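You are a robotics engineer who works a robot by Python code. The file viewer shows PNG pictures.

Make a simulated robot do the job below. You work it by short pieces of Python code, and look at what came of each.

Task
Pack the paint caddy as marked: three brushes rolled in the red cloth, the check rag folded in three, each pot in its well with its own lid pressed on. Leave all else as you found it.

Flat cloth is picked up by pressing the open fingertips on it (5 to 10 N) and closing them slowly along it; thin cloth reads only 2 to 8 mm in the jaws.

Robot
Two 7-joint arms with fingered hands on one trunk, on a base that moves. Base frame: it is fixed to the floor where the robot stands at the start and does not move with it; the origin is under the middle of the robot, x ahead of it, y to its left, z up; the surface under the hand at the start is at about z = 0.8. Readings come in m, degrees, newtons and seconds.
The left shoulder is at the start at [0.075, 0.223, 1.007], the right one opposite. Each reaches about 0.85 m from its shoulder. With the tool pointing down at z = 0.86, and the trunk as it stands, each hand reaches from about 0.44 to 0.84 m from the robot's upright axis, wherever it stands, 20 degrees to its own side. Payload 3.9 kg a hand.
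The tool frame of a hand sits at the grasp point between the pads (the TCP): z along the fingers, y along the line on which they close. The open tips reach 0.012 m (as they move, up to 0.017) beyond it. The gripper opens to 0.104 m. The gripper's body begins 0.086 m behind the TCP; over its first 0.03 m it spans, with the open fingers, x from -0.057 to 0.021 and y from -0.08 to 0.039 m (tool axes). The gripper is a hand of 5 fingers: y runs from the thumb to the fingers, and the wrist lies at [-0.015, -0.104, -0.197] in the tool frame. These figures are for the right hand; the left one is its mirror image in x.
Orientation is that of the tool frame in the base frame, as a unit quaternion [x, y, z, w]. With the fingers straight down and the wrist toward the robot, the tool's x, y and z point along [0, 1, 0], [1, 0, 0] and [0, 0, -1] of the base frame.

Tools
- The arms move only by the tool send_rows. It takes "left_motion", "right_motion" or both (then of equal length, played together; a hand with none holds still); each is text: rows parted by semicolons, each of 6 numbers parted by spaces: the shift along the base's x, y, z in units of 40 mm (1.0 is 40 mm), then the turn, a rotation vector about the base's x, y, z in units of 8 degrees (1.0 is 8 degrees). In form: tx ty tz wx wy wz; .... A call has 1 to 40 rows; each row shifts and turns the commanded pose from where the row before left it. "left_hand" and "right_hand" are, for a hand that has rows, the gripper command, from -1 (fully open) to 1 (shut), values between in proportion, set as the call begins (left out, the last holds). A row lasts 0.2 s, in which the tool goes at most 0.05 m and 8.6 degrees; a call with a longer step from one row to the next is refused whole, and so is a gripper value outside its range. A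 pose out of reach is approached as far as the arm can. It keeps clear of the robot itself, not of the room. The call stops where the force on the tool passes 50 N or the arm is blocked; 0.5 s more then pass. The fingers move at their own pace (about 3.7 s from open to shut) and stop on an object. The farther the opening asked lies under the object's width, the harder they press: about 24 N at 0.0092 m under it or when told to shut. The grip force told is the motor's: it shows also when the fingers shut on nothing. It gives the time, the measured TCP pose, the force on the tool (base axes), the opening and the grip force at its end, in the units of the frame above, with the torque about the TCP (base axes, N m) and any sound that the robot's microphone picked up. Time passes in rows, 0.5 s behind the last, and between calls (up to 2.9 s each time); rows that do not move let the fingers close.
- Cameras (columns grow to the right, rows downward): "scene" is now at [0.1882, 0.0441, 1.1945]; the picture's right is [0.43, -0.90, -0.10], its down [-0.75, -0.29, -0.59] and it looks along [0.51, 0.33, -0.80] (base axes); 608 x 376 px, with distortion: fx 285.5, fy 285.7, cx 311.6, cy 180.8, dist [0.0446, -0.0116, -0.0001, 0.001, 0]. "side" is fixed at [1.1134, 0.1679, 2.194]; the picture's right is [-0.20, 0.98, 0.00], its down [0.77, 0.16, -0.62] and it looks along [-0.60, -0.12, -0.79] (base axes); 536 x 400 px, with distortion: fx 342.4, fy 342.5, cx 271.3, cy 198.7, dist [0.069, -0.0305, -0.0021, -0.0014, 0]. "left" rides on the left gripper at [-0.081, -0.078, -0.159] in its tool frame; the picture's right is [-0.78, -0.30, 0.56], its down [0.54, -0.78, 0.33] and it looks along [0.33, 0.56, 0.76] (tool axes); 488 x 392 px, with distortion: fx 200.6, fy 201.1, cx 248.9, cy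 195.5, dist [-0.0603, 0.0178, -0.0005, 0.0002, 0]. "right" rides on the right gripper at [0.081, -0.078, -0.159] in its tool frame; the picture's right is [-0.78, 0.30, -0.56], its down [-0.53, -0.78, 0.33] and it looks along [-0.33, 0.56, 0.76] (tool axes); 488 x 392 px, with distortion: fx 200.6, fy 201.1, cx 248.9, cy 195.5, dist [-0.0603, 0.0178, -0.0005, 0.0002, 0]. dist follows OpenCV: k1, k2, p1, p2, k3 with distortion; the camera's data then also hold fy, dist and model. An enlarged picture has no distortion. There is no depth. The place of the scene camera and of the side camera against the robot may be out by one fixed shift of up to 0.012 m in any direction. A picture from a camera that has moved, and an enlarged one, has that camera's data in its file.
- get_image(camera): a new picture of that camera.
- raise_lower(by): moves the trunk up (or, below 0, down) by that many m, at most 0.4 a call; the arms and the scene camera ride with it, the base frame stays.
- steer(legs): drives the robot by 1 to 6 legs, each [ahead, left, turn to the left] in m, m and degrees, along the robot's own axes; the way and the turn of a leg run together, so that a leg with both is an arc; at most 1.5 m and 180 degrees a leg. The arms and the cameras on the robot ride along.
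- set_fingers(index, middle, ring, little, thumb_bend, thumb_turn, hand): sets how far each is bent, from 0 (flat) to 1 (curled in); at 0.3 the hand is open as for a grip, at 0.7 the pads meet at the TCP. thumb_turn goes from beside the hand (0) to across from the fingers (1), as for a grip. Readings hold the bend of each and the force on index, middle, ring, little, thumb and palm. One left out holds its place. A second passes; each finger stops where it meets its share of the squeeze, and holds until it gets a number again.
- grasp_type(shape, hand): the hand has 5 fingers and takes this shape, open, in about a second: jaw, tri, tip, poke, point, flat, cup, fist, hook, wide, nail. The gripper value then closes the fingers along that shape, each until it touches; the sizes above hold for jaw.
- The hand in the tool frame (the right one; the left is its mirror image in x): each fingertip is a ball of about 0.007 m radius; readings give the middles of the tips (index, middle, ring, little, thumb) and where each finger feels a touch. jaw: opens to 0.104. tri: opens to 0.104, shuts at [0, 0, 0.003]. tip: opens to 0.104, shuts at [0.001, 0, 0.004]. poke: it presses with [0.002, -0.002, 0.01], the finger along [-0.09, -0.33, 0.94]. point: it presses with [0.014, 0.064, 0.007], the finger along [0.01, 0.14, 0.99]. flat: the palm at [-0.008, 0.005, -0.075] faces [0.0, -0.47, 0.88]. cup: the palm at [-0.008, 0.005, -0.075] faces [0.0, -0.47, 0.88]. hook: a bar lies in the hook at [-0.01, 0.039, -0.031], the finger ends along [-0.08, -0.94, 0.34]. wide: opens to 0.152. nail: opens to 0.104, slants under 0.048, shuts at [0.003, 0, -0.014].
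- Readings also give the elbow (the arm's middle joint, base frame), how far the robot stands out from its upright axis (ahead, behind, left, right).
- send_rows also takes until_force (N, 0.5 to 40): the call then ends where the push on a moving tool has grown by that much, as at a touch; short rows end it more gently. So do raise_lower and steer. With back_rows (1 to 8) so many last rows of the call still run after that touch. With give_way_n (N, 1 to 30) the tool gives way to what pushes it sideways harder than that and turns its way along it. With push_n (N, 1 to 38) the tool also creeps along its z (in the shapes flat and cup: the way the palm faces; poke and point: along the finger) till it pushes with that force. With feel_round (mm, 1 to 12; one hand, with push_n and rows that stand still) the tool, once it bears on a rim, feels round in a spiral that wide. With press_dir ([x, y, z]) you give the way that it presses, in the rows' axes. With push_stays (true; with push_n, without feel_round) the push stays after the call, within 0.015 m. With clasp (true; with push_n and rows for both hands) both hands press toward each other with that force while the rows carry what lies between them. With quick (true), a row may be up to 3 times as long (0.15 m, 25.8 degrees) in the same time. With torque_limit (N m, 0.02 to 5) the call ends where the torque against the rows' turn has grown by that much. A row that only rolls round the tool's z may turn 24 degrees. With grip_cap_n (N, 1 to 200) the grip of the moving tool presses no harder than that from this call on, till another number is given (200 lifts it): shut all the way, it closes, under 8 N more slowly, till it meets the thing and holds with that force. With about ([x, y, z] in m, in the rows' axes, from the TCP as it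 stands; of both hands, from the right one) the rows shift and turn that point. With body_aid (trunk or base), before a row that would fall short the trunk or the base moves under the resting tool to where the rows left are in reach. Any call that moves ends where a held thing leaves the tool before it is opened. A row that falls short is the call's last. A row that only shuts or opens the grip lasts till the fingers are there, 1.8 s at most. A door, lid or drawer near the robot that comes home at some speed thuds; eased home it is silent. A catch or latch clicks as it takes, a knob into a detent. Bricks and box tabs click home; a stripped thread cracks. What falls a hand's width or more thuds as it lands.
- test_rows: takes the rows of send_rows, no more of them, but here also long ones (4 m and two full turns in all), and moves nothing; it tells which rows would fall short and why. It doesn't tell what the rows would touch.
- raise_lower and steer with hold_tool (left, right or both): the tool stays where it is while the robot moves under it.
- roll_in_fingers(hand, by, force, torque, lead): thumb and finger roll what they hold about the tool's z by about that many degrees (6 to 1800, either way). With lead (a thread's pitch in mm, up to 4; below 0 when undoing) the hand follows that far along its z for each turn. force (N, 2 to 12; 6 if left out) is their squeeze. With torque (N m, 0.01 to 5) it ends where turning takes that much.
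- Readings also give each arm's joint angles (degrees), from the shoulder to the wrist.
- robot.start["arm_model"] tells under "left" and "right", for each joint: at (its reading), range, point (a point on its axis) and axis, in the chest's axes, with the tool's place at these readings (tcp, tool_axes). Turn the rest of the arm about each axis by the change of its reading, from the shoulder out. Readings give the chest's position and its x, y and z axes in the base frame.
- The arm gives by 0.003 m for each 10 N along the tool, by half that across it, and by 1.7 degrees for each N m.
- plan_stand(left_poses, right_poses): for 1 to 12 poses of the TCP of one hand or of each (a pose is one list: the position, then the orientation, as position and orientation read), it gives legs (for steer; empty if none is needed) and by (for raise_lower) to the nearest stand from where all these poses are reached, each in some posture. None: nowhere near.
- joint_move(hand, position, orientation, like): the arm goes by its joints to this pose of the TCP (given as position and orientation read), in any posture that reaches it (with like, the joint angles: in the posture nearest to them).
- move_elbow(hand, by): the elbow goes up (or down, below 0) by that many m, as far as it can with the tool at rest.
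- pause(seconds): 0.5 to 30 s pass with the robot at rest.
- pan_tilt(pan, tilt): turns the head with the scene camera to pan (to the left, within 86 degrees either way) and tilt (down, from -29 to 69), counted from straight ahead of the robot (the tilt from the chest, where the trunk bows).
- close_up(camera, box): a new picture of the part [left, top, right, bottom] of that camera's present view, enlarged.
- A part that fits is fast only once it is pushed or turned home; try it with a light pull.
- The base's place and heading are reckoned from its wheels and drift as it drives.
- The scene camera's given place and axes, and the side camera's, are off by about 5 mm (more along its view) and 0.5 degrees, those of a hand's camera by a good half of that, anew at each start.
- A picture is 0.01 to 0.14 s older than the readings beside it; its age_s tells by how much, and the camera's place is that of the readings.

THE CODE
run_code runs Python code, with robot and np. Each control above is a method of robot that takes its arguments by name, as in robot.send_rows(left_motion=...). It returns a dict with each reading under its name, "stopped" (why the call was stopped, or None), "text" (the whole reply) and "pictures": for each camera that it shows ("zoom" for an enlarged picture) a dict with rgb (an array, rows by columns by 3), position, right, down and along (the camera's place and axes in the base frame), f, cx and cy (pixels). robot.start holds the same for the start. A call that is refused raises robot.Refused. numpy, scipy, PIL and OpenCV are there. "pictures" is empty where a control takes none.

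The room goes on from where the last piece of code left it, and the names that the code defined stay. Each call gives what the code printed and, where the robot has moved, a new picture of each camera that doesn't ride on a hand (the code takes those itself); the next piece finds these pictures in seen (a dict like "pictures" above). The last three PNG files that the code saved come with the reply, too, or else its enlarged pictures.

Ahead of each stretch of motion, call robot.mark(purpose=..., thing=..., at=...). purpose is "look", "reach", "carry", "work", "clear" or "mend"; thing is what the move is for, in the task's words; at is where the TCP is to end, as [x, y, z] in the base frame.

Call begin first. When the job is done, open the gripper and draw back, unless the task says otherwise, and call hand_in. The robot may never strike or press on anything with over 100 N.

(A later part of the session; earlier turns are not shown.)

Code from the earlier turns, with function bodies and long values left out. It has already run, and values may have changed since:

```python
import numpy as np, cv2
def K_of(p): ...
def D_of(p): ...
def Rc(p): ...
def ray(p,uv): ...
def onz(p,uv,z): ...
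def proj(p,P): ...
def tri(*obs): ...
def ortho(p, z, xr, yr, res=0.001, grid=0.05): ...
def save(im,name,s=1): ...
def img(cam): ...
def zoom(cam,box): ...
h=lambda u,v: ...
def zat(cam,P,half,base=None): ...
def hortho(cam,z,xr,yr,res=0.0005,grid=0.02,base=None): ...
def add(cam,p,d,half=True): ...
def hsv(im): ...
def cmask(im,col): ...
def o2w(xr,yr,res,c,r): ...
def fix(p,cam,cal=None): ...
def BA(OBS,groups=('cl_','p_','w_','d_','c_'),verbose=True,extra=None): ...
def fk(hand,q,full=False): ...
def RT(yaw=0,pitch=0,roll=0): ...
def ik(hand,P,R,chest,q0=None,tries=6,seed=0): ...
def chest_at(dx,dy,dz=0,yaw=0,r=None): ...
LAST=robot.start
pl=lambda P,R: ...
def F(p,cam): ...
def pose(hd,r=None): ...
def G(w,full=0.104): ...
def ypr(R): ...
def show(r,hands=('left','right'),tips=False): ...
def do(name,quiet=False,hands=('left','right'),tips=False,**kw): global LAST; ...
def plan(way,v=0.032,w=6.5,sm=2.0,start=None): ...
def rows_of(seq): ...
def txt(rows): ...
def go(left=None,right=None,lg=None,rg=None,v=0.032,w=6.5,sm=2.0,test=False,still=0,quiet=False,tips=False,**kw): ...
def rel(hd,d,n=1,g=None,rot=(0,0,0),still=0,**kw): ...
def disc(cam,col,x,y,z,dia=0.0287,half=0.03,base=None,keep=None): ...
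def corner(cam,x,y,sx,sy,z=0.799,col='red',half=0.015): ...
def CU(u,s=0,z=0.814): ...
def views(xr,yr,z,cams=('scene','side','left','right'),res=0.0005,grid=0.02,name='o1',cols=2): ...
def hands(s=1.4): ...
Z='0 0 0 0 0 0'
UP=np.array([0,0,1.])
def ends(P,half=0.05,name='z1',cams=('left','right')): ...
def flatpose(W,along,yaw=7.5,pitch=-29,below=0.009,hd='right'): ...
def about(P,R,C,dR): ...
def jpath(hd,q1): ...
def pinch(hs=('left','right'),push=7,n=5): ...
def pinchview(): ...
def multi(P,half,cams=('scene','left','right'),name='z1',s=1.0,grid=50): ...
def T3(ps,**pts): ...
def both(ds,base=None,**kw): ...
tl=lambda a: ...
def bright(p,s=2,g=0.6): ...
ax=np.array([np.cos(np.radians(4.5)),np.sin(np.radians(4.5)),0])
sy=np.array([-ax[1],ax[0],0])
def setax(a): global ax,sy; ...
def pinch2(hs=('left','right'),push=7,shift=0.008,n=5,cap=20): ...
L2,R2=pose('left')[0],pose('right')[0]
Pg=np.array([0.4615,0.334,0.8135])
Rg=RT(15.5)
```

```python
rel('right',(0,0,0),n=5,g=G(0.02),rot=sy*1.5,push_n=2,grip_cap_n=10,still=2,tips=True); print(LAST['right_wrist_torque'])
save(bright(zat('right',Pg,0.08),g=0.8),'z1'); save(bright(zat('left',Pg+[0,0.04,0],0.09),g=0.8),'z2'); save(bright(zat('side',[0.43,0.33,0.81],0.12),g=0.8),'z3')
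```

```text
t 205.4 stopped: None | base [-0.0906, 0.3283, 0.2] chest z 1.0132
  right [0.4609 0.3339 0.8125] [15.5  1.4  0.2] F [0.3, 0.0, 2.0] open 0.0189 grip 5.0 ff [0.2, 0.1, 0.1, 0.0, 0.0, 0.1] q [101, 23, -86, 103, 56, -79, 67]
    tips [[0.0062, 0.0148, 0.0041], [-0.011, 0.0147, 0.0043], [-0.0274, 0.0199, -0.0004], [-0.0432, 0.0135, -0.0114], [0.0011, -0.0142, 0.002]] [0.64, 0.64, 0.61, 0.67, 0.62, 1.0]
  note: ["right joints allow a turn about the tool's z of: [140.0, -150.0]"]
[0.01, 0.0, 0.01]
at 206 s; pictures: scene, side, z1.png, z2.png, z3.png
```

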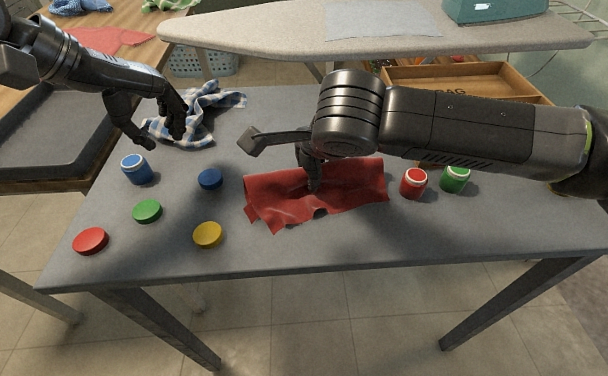

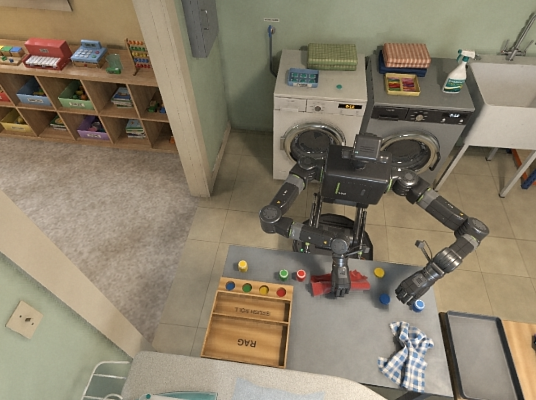

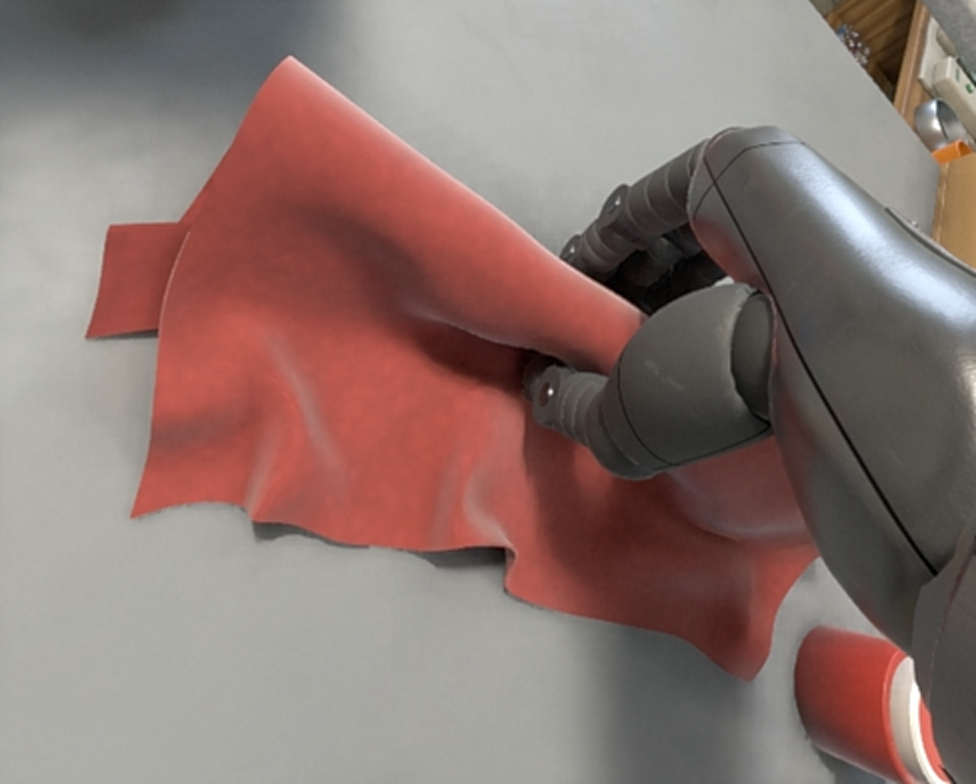

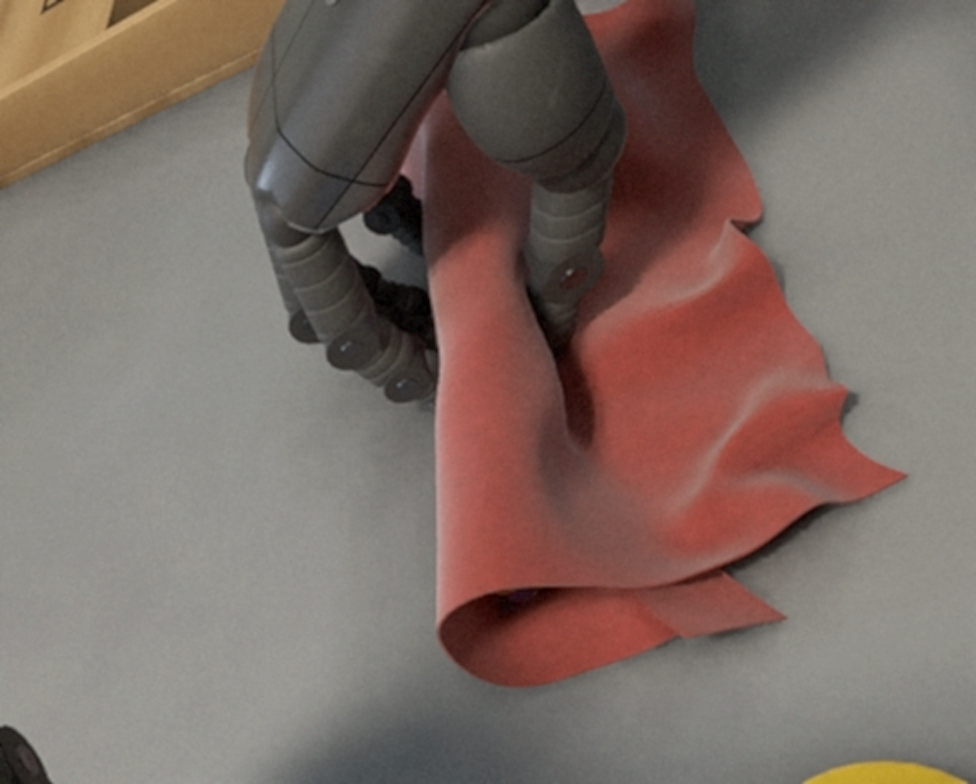

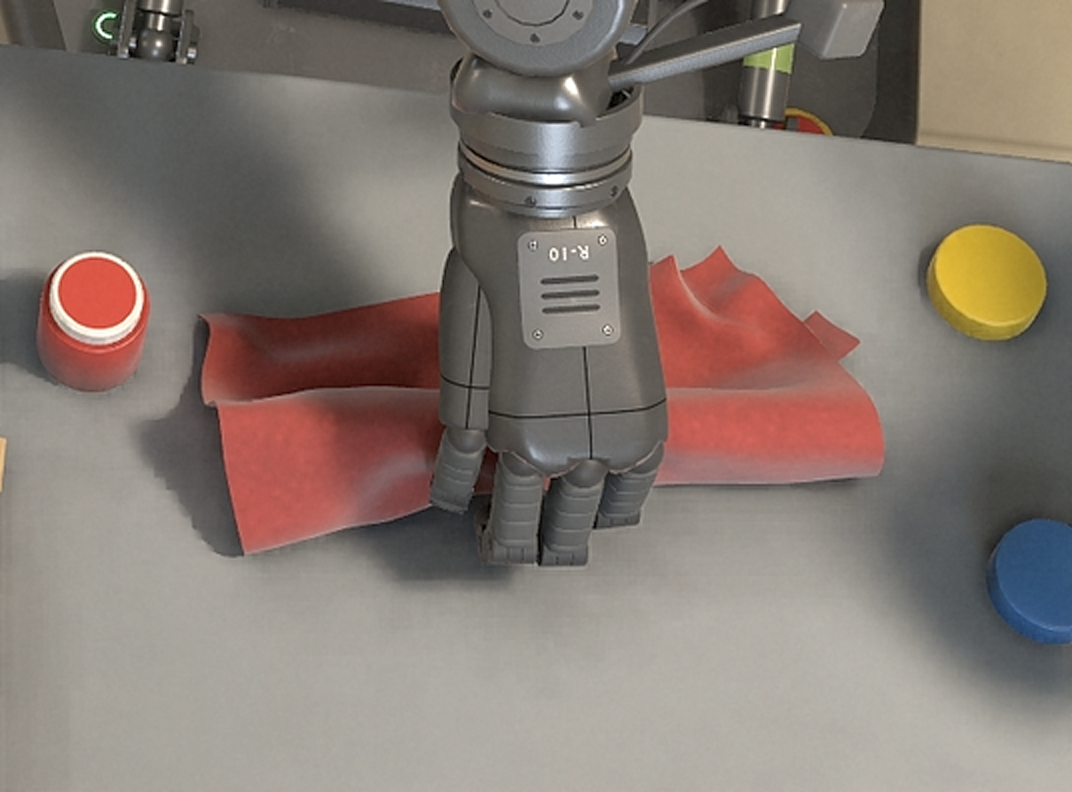

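```python
robot.mark(purpose='work',thing='roll the brushes in the red cloth',at=[0.47,0.335,0.83])
rel('right',(0,0,0),n=2,g=G(0.010),grip_cap_n=10)
P,R=pose('right')
go(right=[(P+UP*0.03+ax*0.005,None),((0.52,0.34,0.905),RT(8,-15))],v=[0.008,0.014],tips=True)
hands(); save(bright(zat('left',[0.50,0.40,0.87],0.09),g=0.8),'z2'); save(bright(zat('scene',[0.50,0.34,0.86],0.12),g=0.8),'z3')
```

```text
t 207.2 stopped: None | base [-0.0906, 0.3283, 0.2] chest z 1.0132
  right [0.4605 0.3338 0.8125] [15.5  1.4  0.2] F [-0.4, -0.3, 3.3] open 0.0139 grip 10.6 ff [2.7, 0.1, 0.0, 0.0, 0.0, 0.0] q [101, 23, -86, 103, 56, -79, 67]
  note: ["right joints allow a turn about the tool's z of: [140.0, -150.0]"]
t 210.0 stopped: None | base [-0.0906, 0.3283, 0.2] chest z 1.0138
  right [0.5204 0.3399 0.9042] [  8.3 -14.8  -0.1] F [-0.3, -0.1, -0.3] open 0.0092 grip 0.8 ff [0.4, 0.1, 0.1, 0.0, 0.0, 0.0] q [108, 20, -84, 100, 46, -80, 73]
    tips [[0.0062, 0.0117, 0.0057], [-0.0114, 0.0112, 0.0051], [-0.028, 0.0066, 0.0013], [-0.0442, 0.007, -0.0114], [0.0009, -0.0169, 0.0032]] [0.65, 0.67, 0.7, 0.7, 0.66, 1.0]
  note: ["right joints allow a turn about the tool's z of: [120.0, -150.0]"]
at 210 s; pictures: scene, side, h.png, z2.png, z3.png
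```

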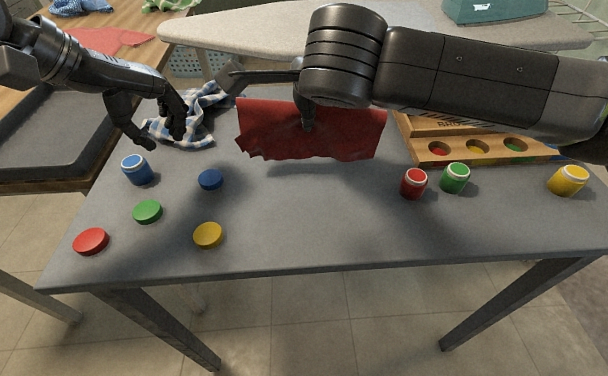

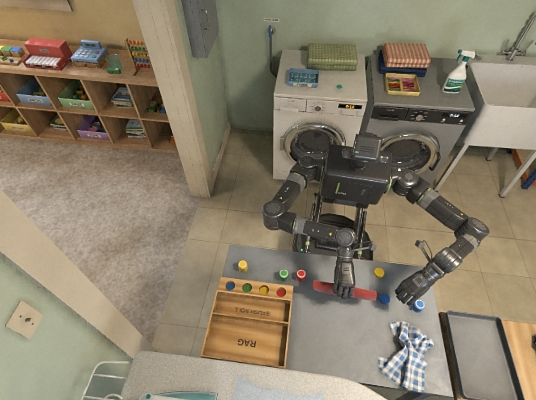

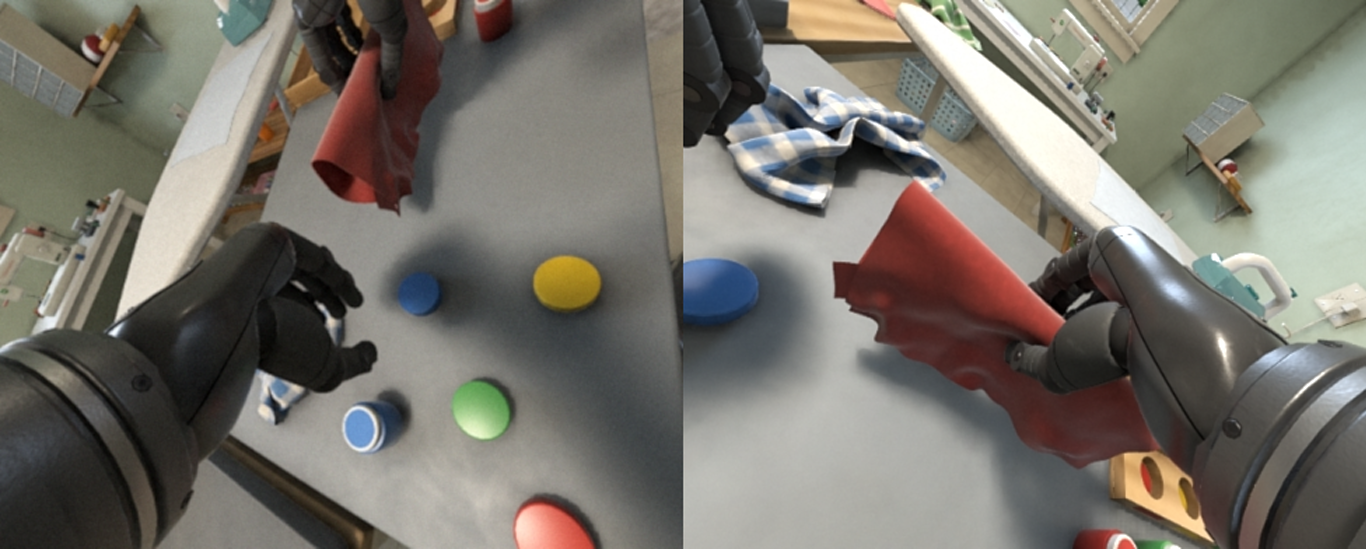

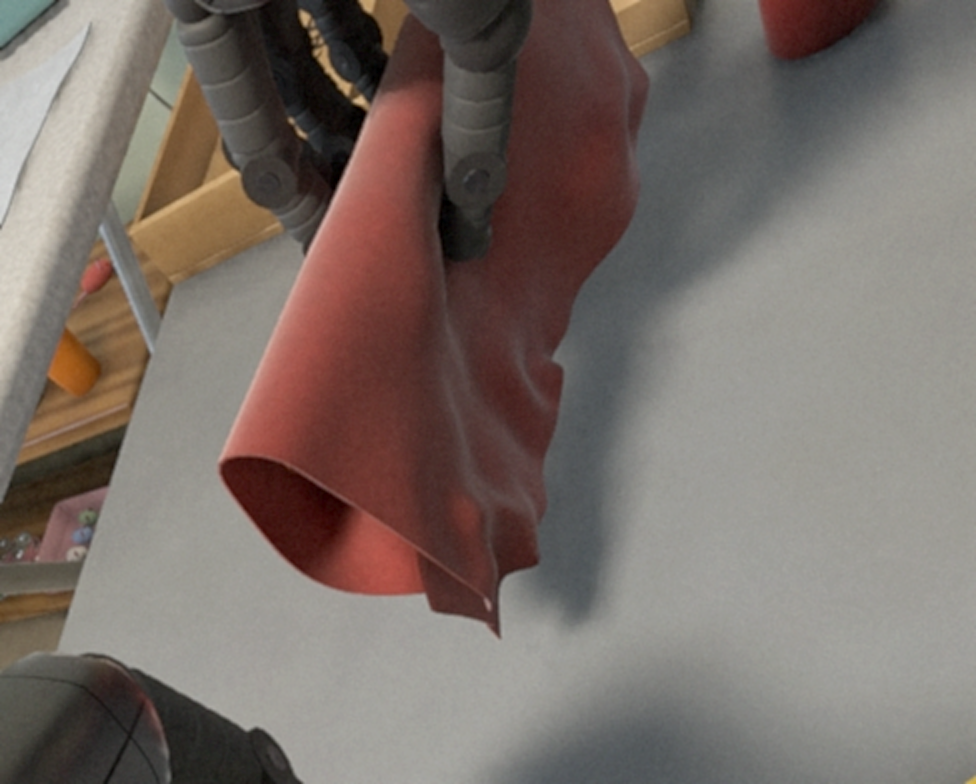

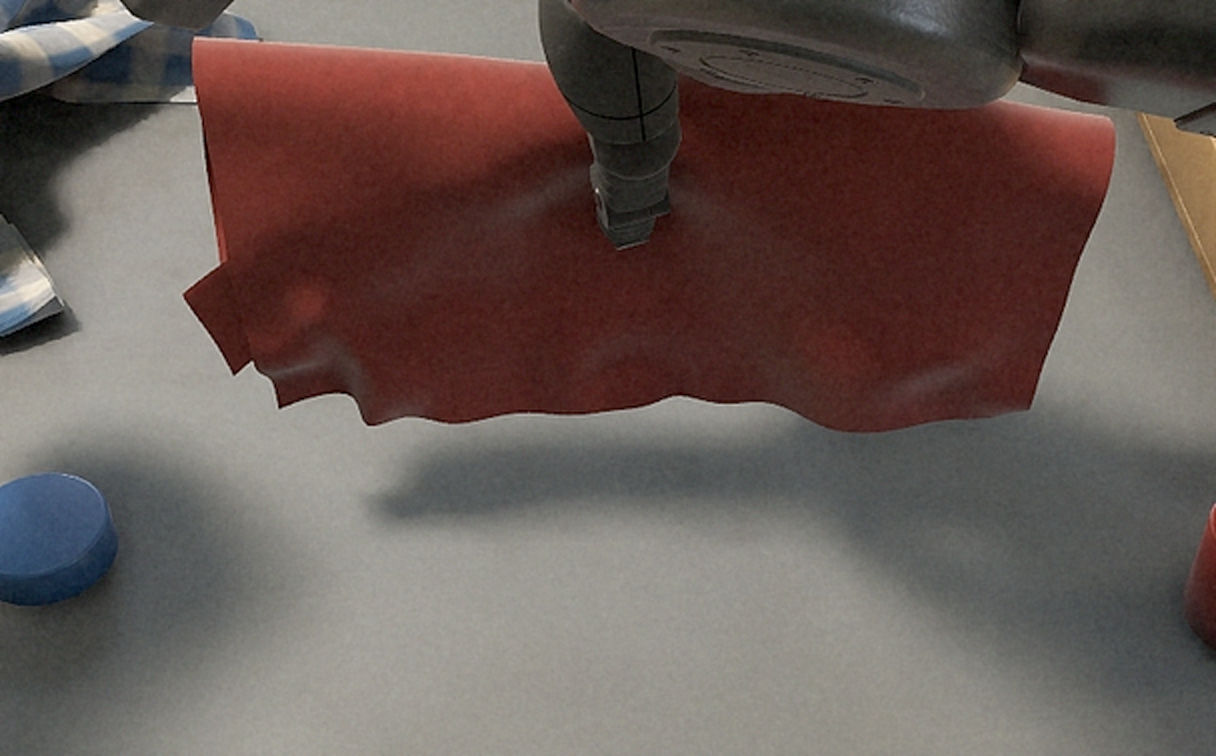

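```python
import inspect
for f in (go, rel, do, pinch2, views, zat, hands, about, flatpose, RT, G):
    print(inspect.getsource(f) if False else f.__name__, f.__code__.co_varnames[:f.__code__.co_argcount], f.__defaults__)
pl=img('left'); pr=img('right'); ps=img('scene')
save(pl['rgb'],'l.png',2); save(pr['rgb'],'r.png',2); save(ps['rgb'],'s.png',2)
print(LAST['text'])
```

```text
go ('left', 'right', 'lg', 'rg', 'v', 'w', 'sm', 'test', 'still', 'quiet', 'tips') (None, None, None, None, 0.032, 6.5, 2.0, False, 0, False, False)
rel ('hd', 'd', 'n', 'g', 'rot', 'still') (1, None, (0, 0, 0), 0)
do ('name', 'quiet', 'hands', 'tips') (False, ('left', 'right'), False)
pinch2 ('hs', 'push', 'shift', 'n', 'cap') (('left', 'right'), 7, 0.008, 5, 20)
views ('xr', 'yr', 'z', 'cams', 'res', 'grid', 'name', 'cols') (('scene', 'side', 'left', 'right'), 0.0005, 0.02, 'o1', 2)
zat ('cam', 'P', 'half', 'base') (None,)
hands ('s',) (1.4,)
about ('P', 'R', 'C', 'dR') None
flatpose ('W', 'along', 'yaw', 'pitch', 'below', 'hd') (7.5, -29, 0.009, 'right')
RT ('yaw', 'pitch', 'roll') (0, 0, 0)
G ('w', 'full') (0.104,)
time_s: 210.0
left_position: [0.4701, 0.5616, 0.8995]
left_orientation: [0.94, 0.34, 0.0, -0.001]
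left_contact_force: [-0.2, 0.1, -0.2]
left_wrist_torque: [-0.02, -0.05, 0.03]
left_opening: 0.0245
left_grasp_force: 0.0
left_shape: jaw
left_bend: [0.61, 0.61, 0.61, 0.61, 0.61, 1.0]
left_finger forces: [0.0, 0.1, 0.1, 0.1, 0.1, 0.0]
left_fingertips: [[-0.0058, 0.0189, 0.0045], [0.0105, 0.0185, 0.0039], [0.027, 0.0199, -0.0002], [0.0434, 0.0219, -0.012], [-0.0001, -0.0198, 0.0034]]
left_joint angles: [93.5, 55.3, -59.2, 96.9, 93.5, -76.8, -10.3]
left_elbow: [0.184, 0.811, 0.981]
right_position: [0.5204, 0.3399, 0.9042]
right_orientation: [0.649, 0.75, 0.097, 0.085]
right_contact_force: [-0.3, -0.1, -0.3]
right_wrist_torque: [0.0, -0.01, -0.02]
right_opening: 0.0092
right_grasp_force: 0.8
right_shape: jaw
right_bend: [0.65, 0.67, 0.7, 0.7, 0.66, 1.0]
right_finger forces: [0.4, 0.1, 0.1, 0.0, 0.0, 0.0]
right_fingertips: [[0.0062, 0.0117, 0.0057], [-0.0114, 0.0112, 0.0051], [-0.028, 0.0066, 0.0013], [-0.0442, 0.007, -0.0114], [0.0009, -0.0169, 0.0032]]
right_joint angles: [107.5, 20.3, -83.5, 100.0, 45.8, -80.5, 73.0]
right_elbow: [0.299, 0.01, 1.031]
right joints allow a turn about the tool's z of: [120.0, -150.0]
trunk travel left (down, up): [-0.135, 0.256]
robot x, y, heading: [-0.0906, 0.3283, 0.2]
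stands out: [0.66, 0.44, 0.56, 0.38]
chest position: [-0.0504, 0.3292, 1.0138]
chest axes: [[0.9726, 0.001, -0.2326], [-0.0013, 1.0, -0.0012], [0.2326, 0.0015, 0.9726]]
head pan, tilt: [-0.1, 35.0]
at 210 s; pictures: l.png.png, r.png.png, s.png.png
```

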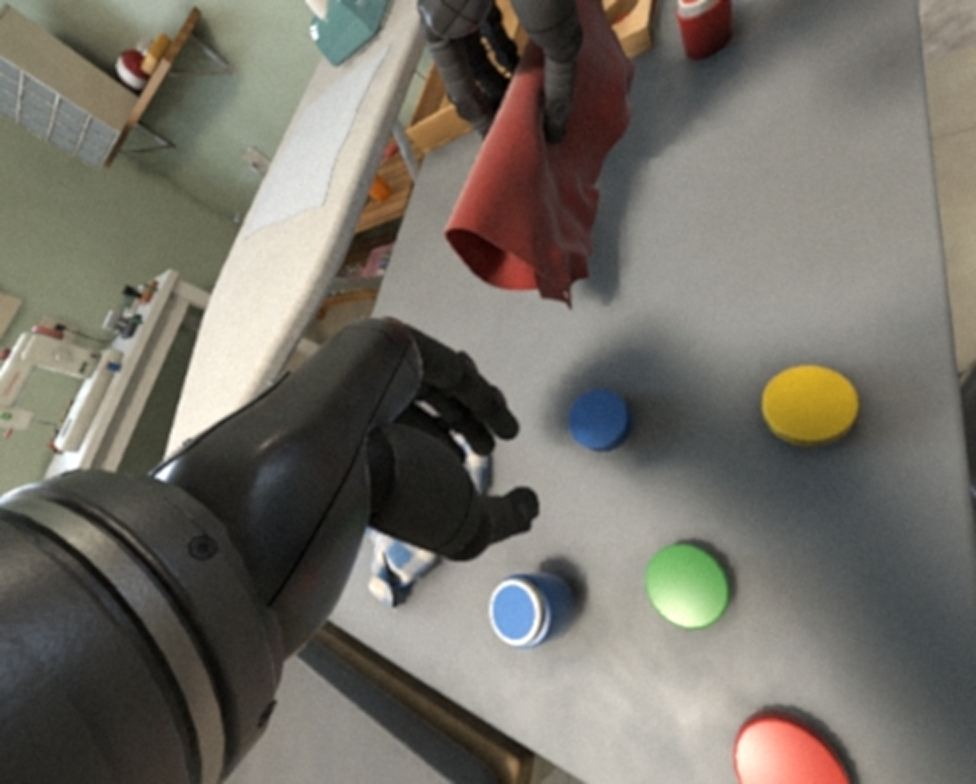

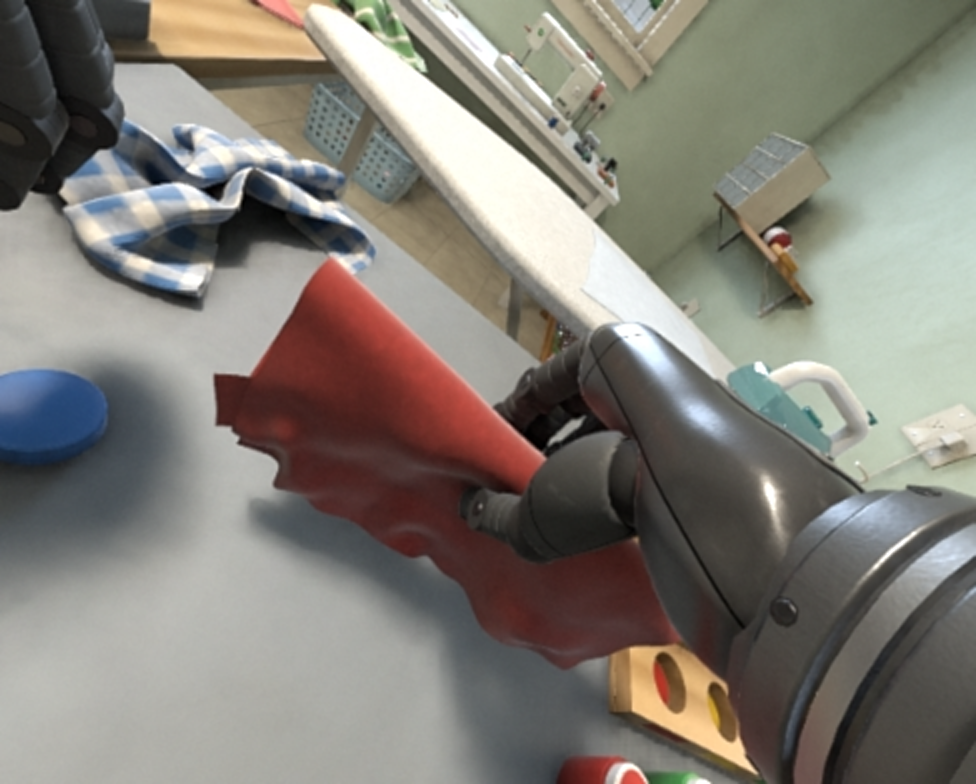

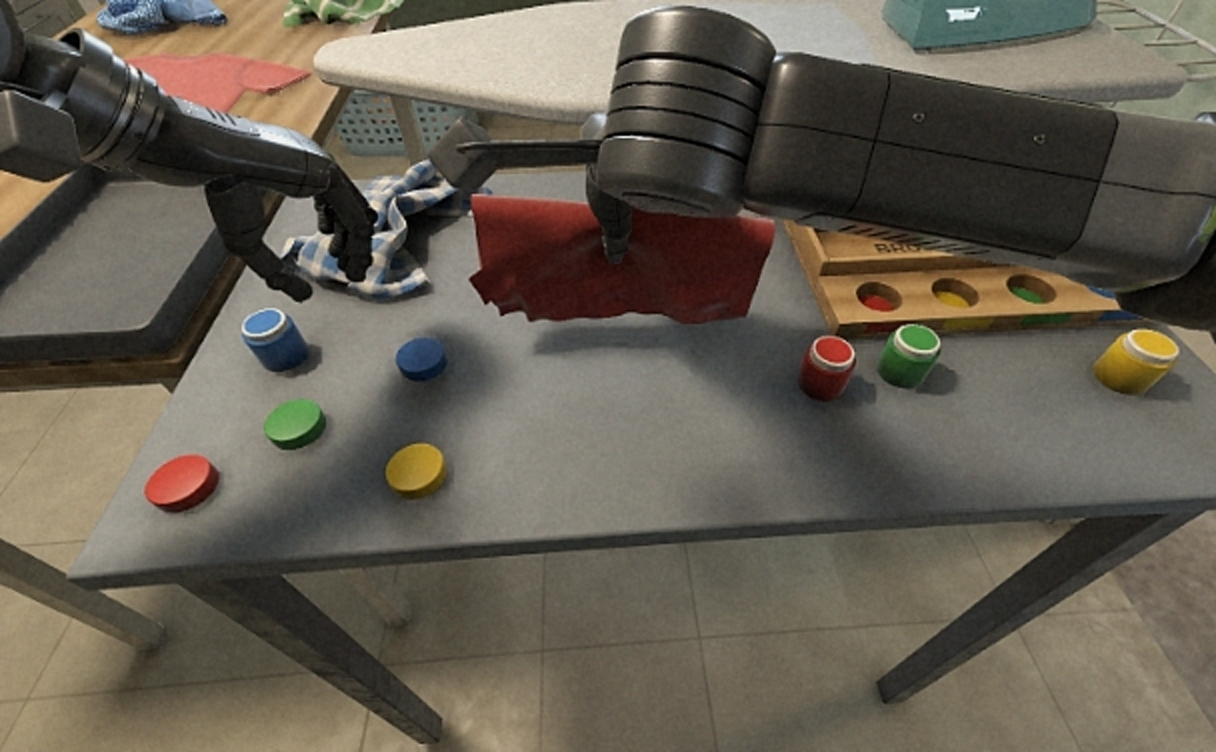

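```python
a=zoom('left',[205,40,335,170]); b=zoom('side',[0,0,1,1]) if False else None
save(bright(a,1.0,0.7) if False else a['rgb'],'a',1)
b=zat('side',[0.52,0.34,0.87],0.17) ; save(b['rgb'],'b',1)
c=zat('scene',[0.52,0.34,0.87],0.17); save(c['rgb'],'c',1)
print(a['rgb'].shape,b['rgb'].shape)
```

```text
(392, 488, 3) (396, 536, 3)
at 210 s; pictures: a.png, b.png, c.png
```

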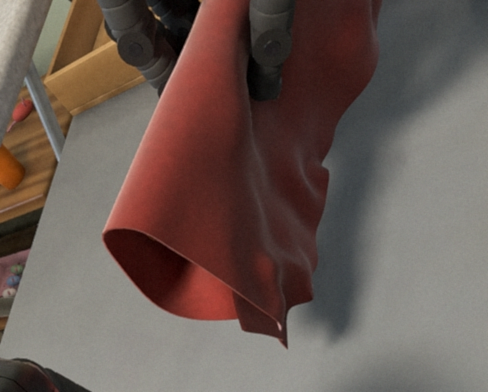

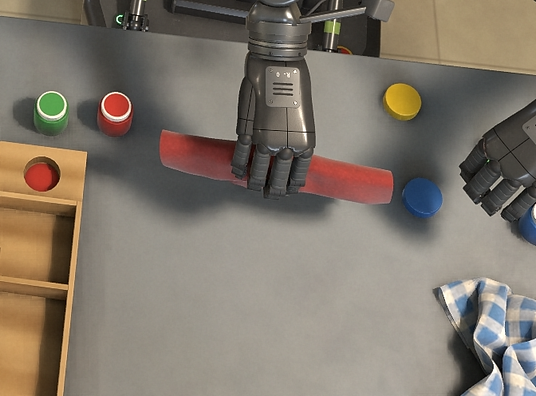

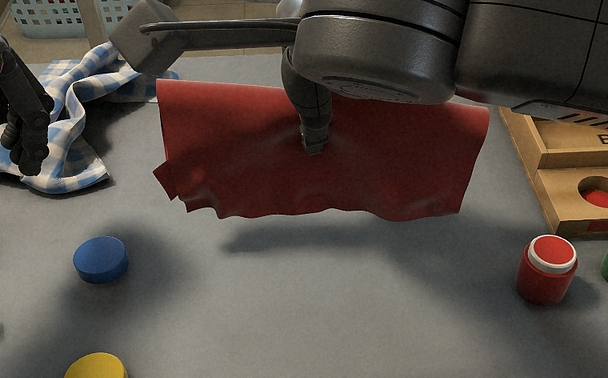

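```python
import inspect
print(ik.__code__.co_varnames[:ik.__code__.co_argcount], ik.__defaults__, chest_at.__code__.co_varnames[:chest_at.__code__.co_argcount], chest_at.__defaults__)
ch=chest_at(-0.0906,0.3283,0,0.2)
q0=np.array(LAST['right_joint angles'])
for x in (0.42,0.48,0.54,0.60):
    s=''
    for p in (-45,-25,0,30,50,65,80):
        m,q,e=ik('right',np.array([x,0.34,0.83]),RT(5,p),ch,q0,3)
        s+=f' p{p}:{m:5.1f}'
    print(x,s)
print([k for k in LAST.keys()])
```

```text
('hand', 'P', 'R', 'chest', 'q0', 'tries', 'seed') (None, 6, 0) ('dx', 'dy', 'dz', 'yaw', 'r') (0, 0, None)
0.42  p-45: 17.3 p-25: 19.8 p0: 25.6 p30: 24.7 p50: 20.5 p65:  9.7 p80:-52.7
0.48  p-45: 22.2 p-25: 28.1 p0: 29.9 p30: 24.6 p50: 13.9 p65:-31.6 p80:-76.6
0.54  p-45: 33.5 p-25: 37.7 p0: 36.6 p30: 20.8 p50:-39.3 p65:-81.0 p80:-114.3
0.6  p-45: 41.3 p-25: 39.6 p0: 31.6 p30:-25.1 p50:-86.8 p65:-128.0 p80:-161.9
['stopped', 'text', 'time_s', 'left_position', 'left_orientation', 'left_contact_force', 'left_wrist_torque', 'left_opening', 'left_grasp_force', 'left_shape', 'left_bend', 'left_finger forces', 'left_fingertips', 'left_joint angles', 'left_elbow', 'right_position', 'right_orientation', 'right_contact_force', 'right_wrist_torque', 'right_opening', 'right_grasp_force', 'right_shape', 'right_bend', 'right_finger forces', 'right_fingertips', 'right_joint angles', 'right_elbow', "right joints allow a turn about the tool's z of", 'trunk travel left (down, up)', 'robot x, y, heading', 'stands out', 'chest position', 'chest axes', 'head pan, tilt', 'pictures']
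at 210 s; pictures: none, as the robot has not moved
```

```python
robot.mark(purpose='work',thing='brushes in the red cloth',at=[0.445,0.338,0.829])
path=[(np.array([0.523,0.340,0.888]),RT(7,-24)),(np.array([0.495,0.339,0.864]),RT(6,-28)),(np.array([0.465,0.338,0.842]),RT(5,-27)),(np.array([0.440,0.337,0.829]),RT(5,-25))]
r=go(right=path,rg=G(0.005),v=0.011,w=3,grip_cap_n=8)
pl=img('left'); pr=img('right')
a=zat('left',[0.46,0.40,0.82],0.10); save(a['rgb'],'a',1.5)
b=zat('side',[0.47,0.34,0.82],0.17) ; save(b['rgb'],'b',1.4)
save(pr['rgb'],'r',1.6)
```

```text
t 213.4 stopped: None | base [-0.0906, 0.3283, 0.2] chest z 1.0127
  right [0.4398 0.337  0.8284] [  4.8 -25.1   0.2] F [-0.3, 0.0, -0.1] open 0.0042 grip 0.9 ff [0.7, 0.0, 0.1, 0.0, 0.1, 0.1] q [98, 21, -93, 122, 21, -94, 94]
  note: ["right joints allow a turn about the tool's z of: [80.0, -80.0]"]
at 213 s; pictures: scene, side, a.png, b.png, r.png
```

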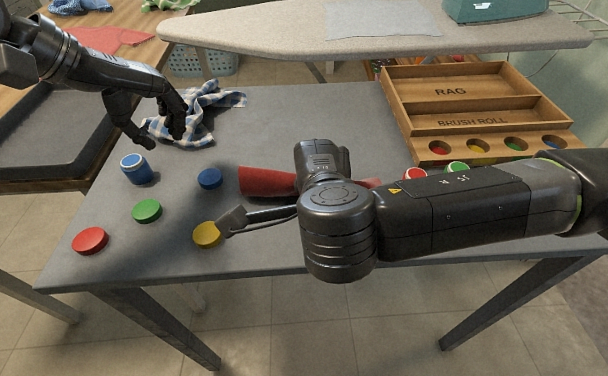

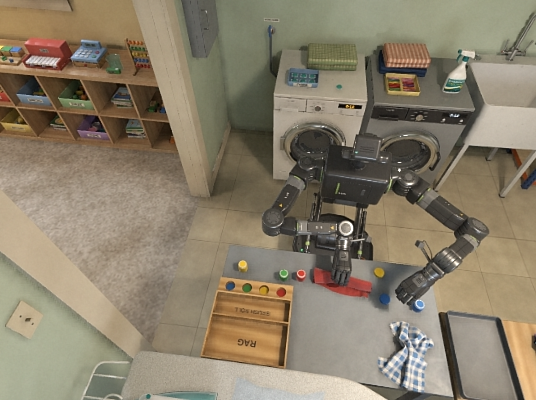

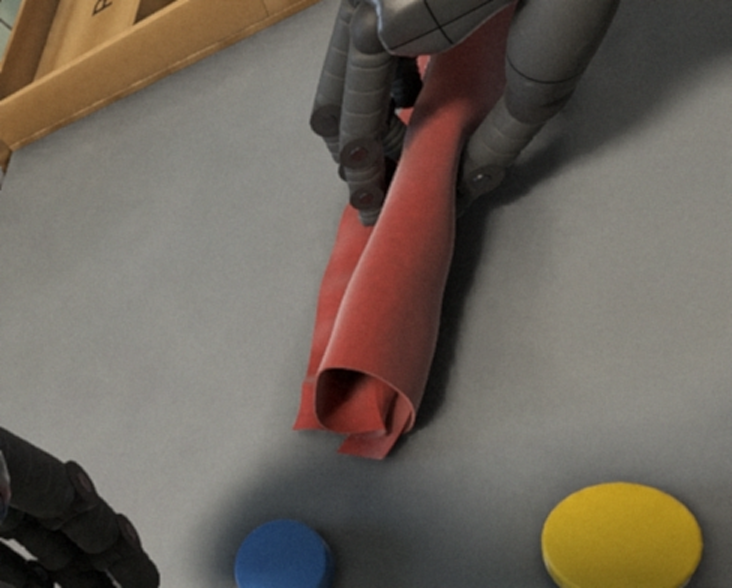

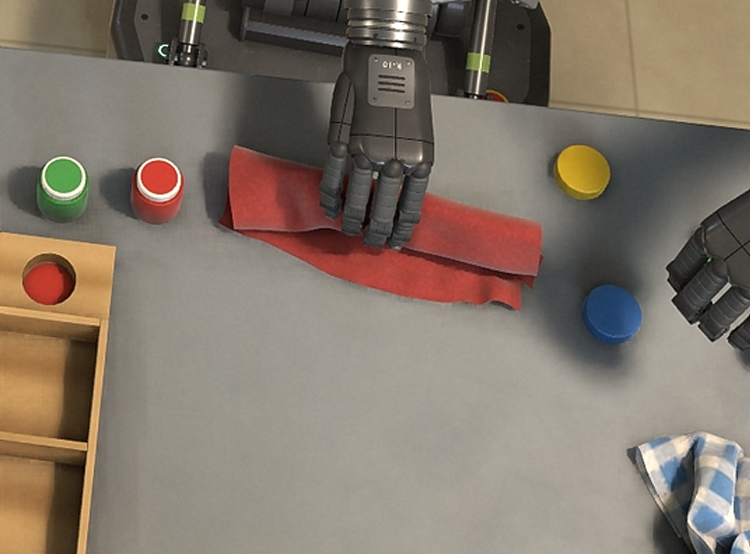

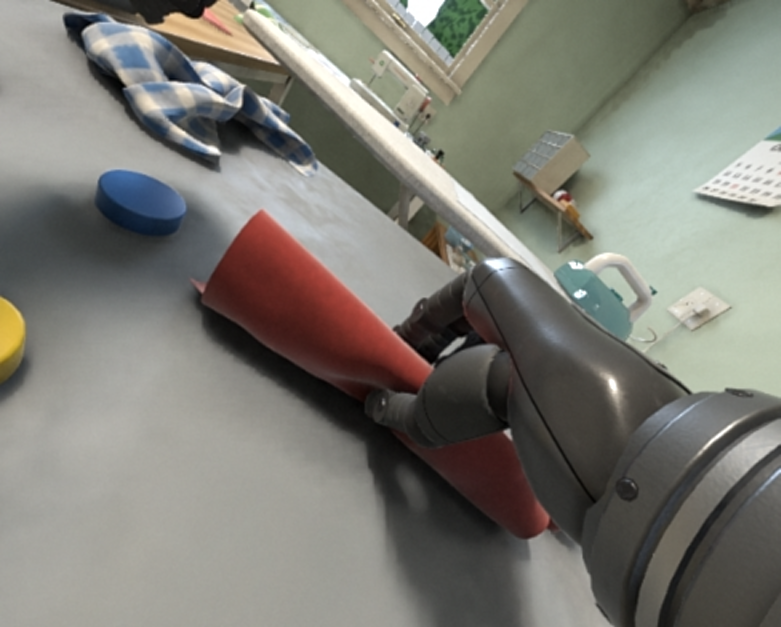

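```python
a=zat('left',[0.45,0.465,0.815],0.045); 
im=a['rgb'].astype(float)/255; im=(np.clip(im*1.25,0,1)**0.65*255).astype(np.uint8)
save(im,'a',2.2)
views((0.36,0.56),(0.17,0.52),0.805,cams=('side','left'),res=0.0004,name='o1',cols=1)
```

```text
at 213 s; pictures: a.png, o1.png
```

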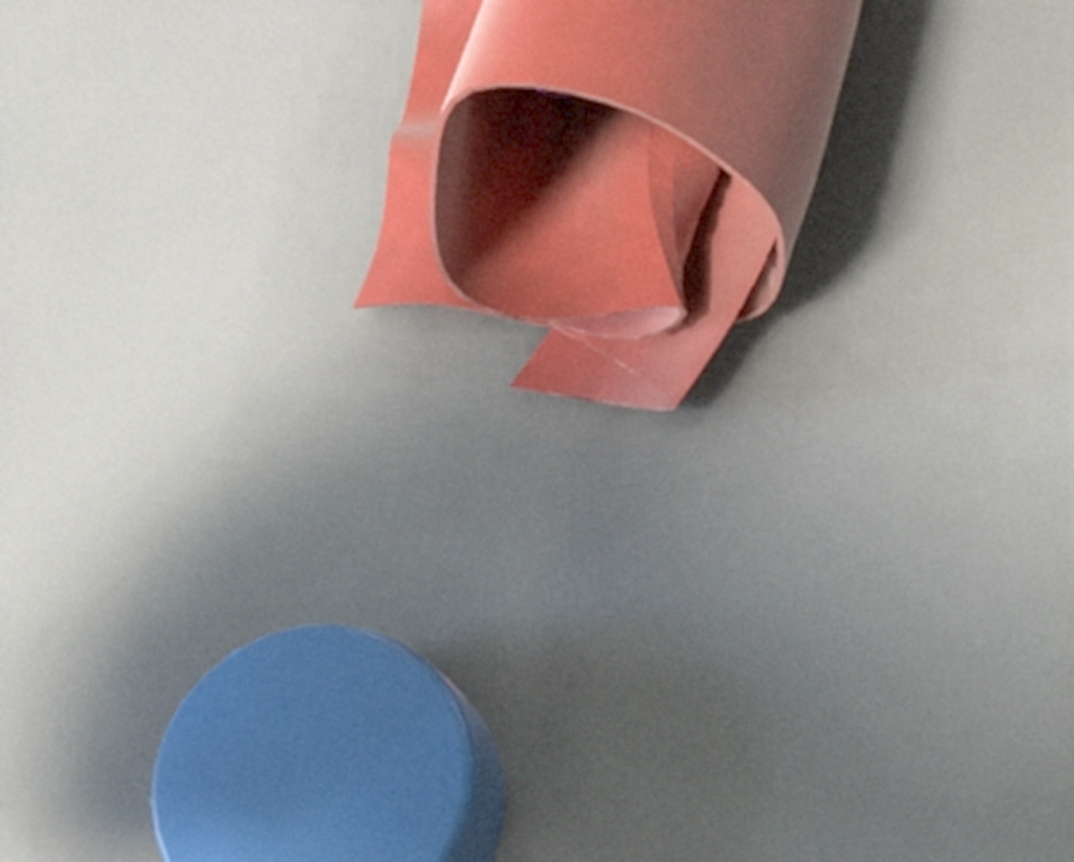

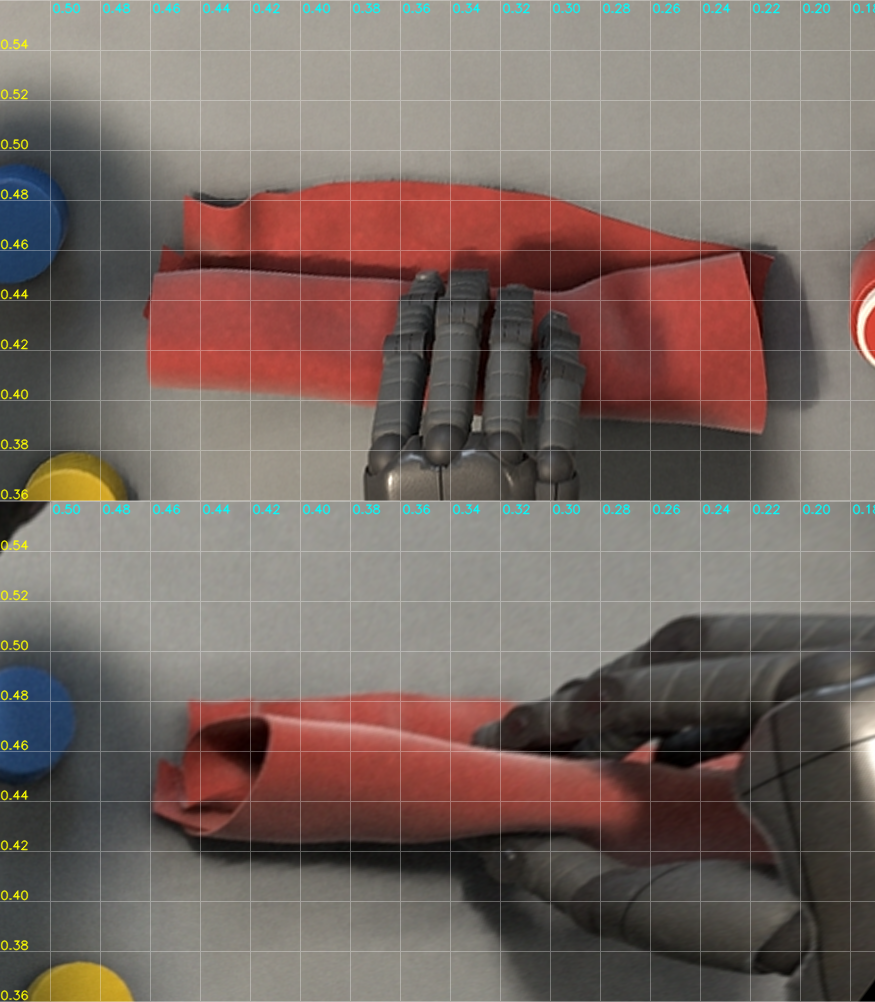

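```python
from scipy.spatial.transform import Rotation as Rot
th=np.array(LAST['left_fingertips'][4])
def pinpose(W,yaw=-85,pitch=-25,lean=15):
    R=Rot.from_euler('y',lean,degrees=True)*RT(yaw,pitch)
    return np.array(W)-R.apply(th),R
ch=chest_at(-0.0906,0.3283,0,0.2); q0=np.array(LAST['left_joint angles'])
for yaw,pitch,lean in ((-85,-25,15),(-80,-20,15),(-85,-25,8),(-95,-25,10),(-75,-25,20)):
  for x in (0.476,0.53,0.58):
    P,R=pinpose([x,0.335,0.809],yaw,pitch,lean)
    m,q,e=ik('left',P,R,ch,q0,3)
    print(yaw,pitch,lean,x,round(m,1),np.round(q),np.round(e,2))
P,R=pinpose([0.476,0.335,0.809])
print('tips',np.round(P+R.apply(np.array(LAST['left_fingertips'])),3))
print('cam',np.round(P+R.apply([-0.081,-0.078,-0.159]),3))
Pr,Rr=pose('right'); print('rtips',np.round(Pr+Rr.apply(np.array(LAST['right_fingertips'])),3),'rcam',np.round(Pr+Rr.apply([0.081,-0.078,-0.159]),3))
path=[(np.array([0.51,0.46,0.895]),RT(-68,-12)),(P+[0.018,0.005,0.04],R),(P+[0,0,0.006],R)]
r=go(left=path,test=True)
```

```text
-85 -25 15 0.476 47.0 [ 80.  24. -58.  72. 113. -67. -43.] [0.27 0.67 0.89]
-85 -25 15 0.53 38.2 [ 85.  15. -56.  51. 115. -74. -53.] [0.29 0.62 0.91]
-85 -25 15 0.58 -4.2 [ 97.  -5. -16.   3.  77. -86. -75.] [0.31 0.53 0.96]
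-80 -20 15 0.476 47.2 [ 82.  24. -60.  75. 107. -66. -34.] [0.28 0.67 0.9 ]
-80 -20 15 0.53 38.8 [ 86.  16. -59.  54. 109. -71. -45.] [0.3  0.62 0.92]
-80 -20 15 0.58 16.7 [ 93.  -1. -39.  19.  93. -82. -62.] [0.31 0.54 0.96]
-85 -25 8 0.476 49.3 [ 79.  26. -57.  78. 110. -63. -44.] [0.27 0.68 0.89]
-85 -25 8 0.53 41.3 [ 83.  18. -56.  59. 112. -69. -54.] [0.29 0.64 0.9 ]
-85 -25 8 0.58 28.4 [ 90.   7. -54.  30. 113. -76. -68.] [0.31 0.57 0.94]
-95 -25 10 0.476 41.4 [ 81.  21. -57.  67. 117. -74. -56.] [0.28 0.65 0.89]
-95 -25 10 0.53 33.7 [ 87.  11. -56.  42. 118. -81. -66.] [0.3  0.6  0.92]
-95 -25 10 0.58 -18.2 [ 94.   2. -55.  17. 117. -87. -78.] [0.31 0.51 0.98]
-75 -25 20 0.476 49.1 [ 80.  26. -59.  77. 107. -62. -28.] [0.27 0.68 0.89]
-75 -25 20 0.53 40.9 [ 84.  18. -58.  57. 109. -67. -38.] [0.29 0.64 0.91]
-75 -25 20 0.58 25.4 [ 92.   6. -55.  27. 111. -75. -53.] [0.31 0.57 0.95]
tips [[0.477 0.299 0.825]
 [0.493 0.301 0.821]
 [0.51  0.303 0.821]
 [0.529 0.308 0.828]
 [0.476 0.335 0.809]]
cam [0.42  0.449 0.951]
rtips [[0.451 0.344 0.829]
 [0.451 0.328 0.829]
 [0.447 0.31  0.83 ]
 [0.443 0.294 0.842]
 [0.425 0.337 0.817]] rcam [0.295 0.406 0.94 ]
12 rows: every row is in reach
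left fingertips at the last pose, as now bent (base frame): [[0.477, 0.298, 0.832], [0.493, 0.299, 0.828], [0.51, 0.302, 0.827], [0.528, 0.306, 0.835], [0.476, 0.334, 0.816]]
at 213 s; pictures: scene, side
```

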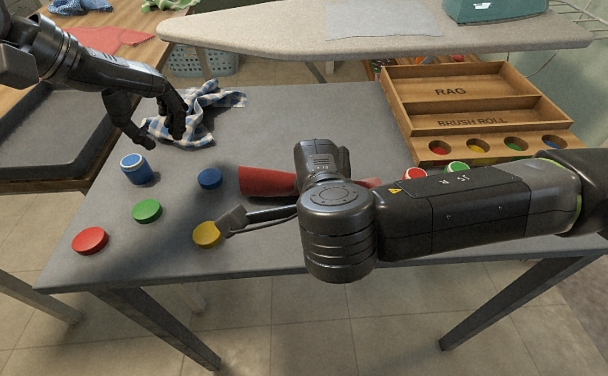

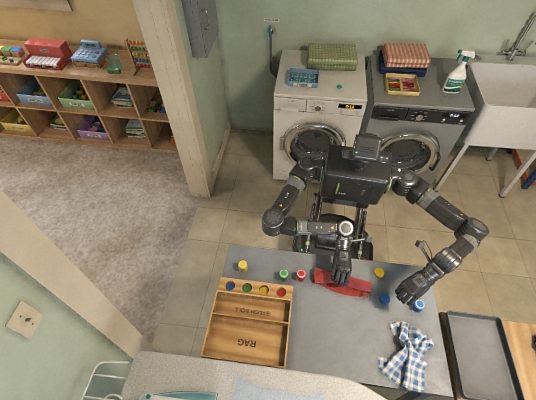

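```python
robot.mark(purpose='reach',thing='tail of the red cloth',at=[round(float(v),3) for v in P])
path=[(np.array([0.51,0.46,0.895]),RT(-68,-12)),(P+[0.016,0.005,0.038],R),(P+[0,0,0.002],R)]
r=go(left=path,v=0.022,w=5)
r=do('send_rows',left_motion=';'.join([Z]*3),push_n=6,press_dir=[0,0,-1],push_stays=True,tips=True)
pl=img('left'); pr=img('right')
b=zat('side',[0.47,0.34,0.82],0.17) ; save(b['rgb'],'b',1.4)
save(pl['rgb'],'l',1.6); save(pr['rgb'],'r',1.6)
```

```text
t 217.1 stopped: None | base [-0.0906, 0.3283, 0.2] chest z 1.0132
  left [0.4804 0.3179 0.8223] [-78.2 -23.2 -16.5] F [0.2, -0.1, -0.5] open 0.0245 grip 0.1 ff [0.0, 0.0, 0.0, 0.0, 0.1, 0.0] q [79, 24, -56, 73, 112, -68, -42]
  note: ["left joints allow a turn about the tool's z of: [60.0, -200.0]"]
t 218.2 stopped: None | base [-0.0906, 0.3283, 0.2] chest z 1.0132
  left [0.4807 0.3185 0.818 ] [-78.2 -23.2 -16.5] F [-0.1, 0.9, 4.8] open 0.026 grip 0.0 ff [0.1, 0.0, 0.0, 0.1, 0.4, 0.0] q [79, 23, -56, 72, 112, -68, -42]
    tips [[-0.0058, 0.0189, 0.0045], [0.0105, 0.0185, 0.0039], [0.027, 0.0199, -0.0002], [0.0434, 0.0219, -0.012], [-0.001, -0.0162, 0.0019]] [0.61, 0.61, 0.61, 0.61, 0.6, 1.0]
  right [0.4401 0.3363 0.8284] [  4.8 -25.1   0.2] F [-0.3, 0.1, -0.1] open 0.0042 grip 0.6 ff [0.7, 0.0, 0.0, 0.0, 0.2, 0.0] q [98, 21, -93, 122, 21, -94, 94]
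    tips [[0.0058, 0.0105, 0.0044], [-0.0104, 0.0096, 0.0038], [-0.0279, 0.0048, 0.0006], [-0.0432, 0.0056, -0.012], [0.0015, -0.0178, 0.0043]] [0.65, 0.68, 0.7, 0.71, 0.69, 1.0]
  note: ["left joints allow a turn about the tool's z of: [60.0, -200.0]"]
at 218 s; pictures: scene, side, b.png, l.png, r.png
```

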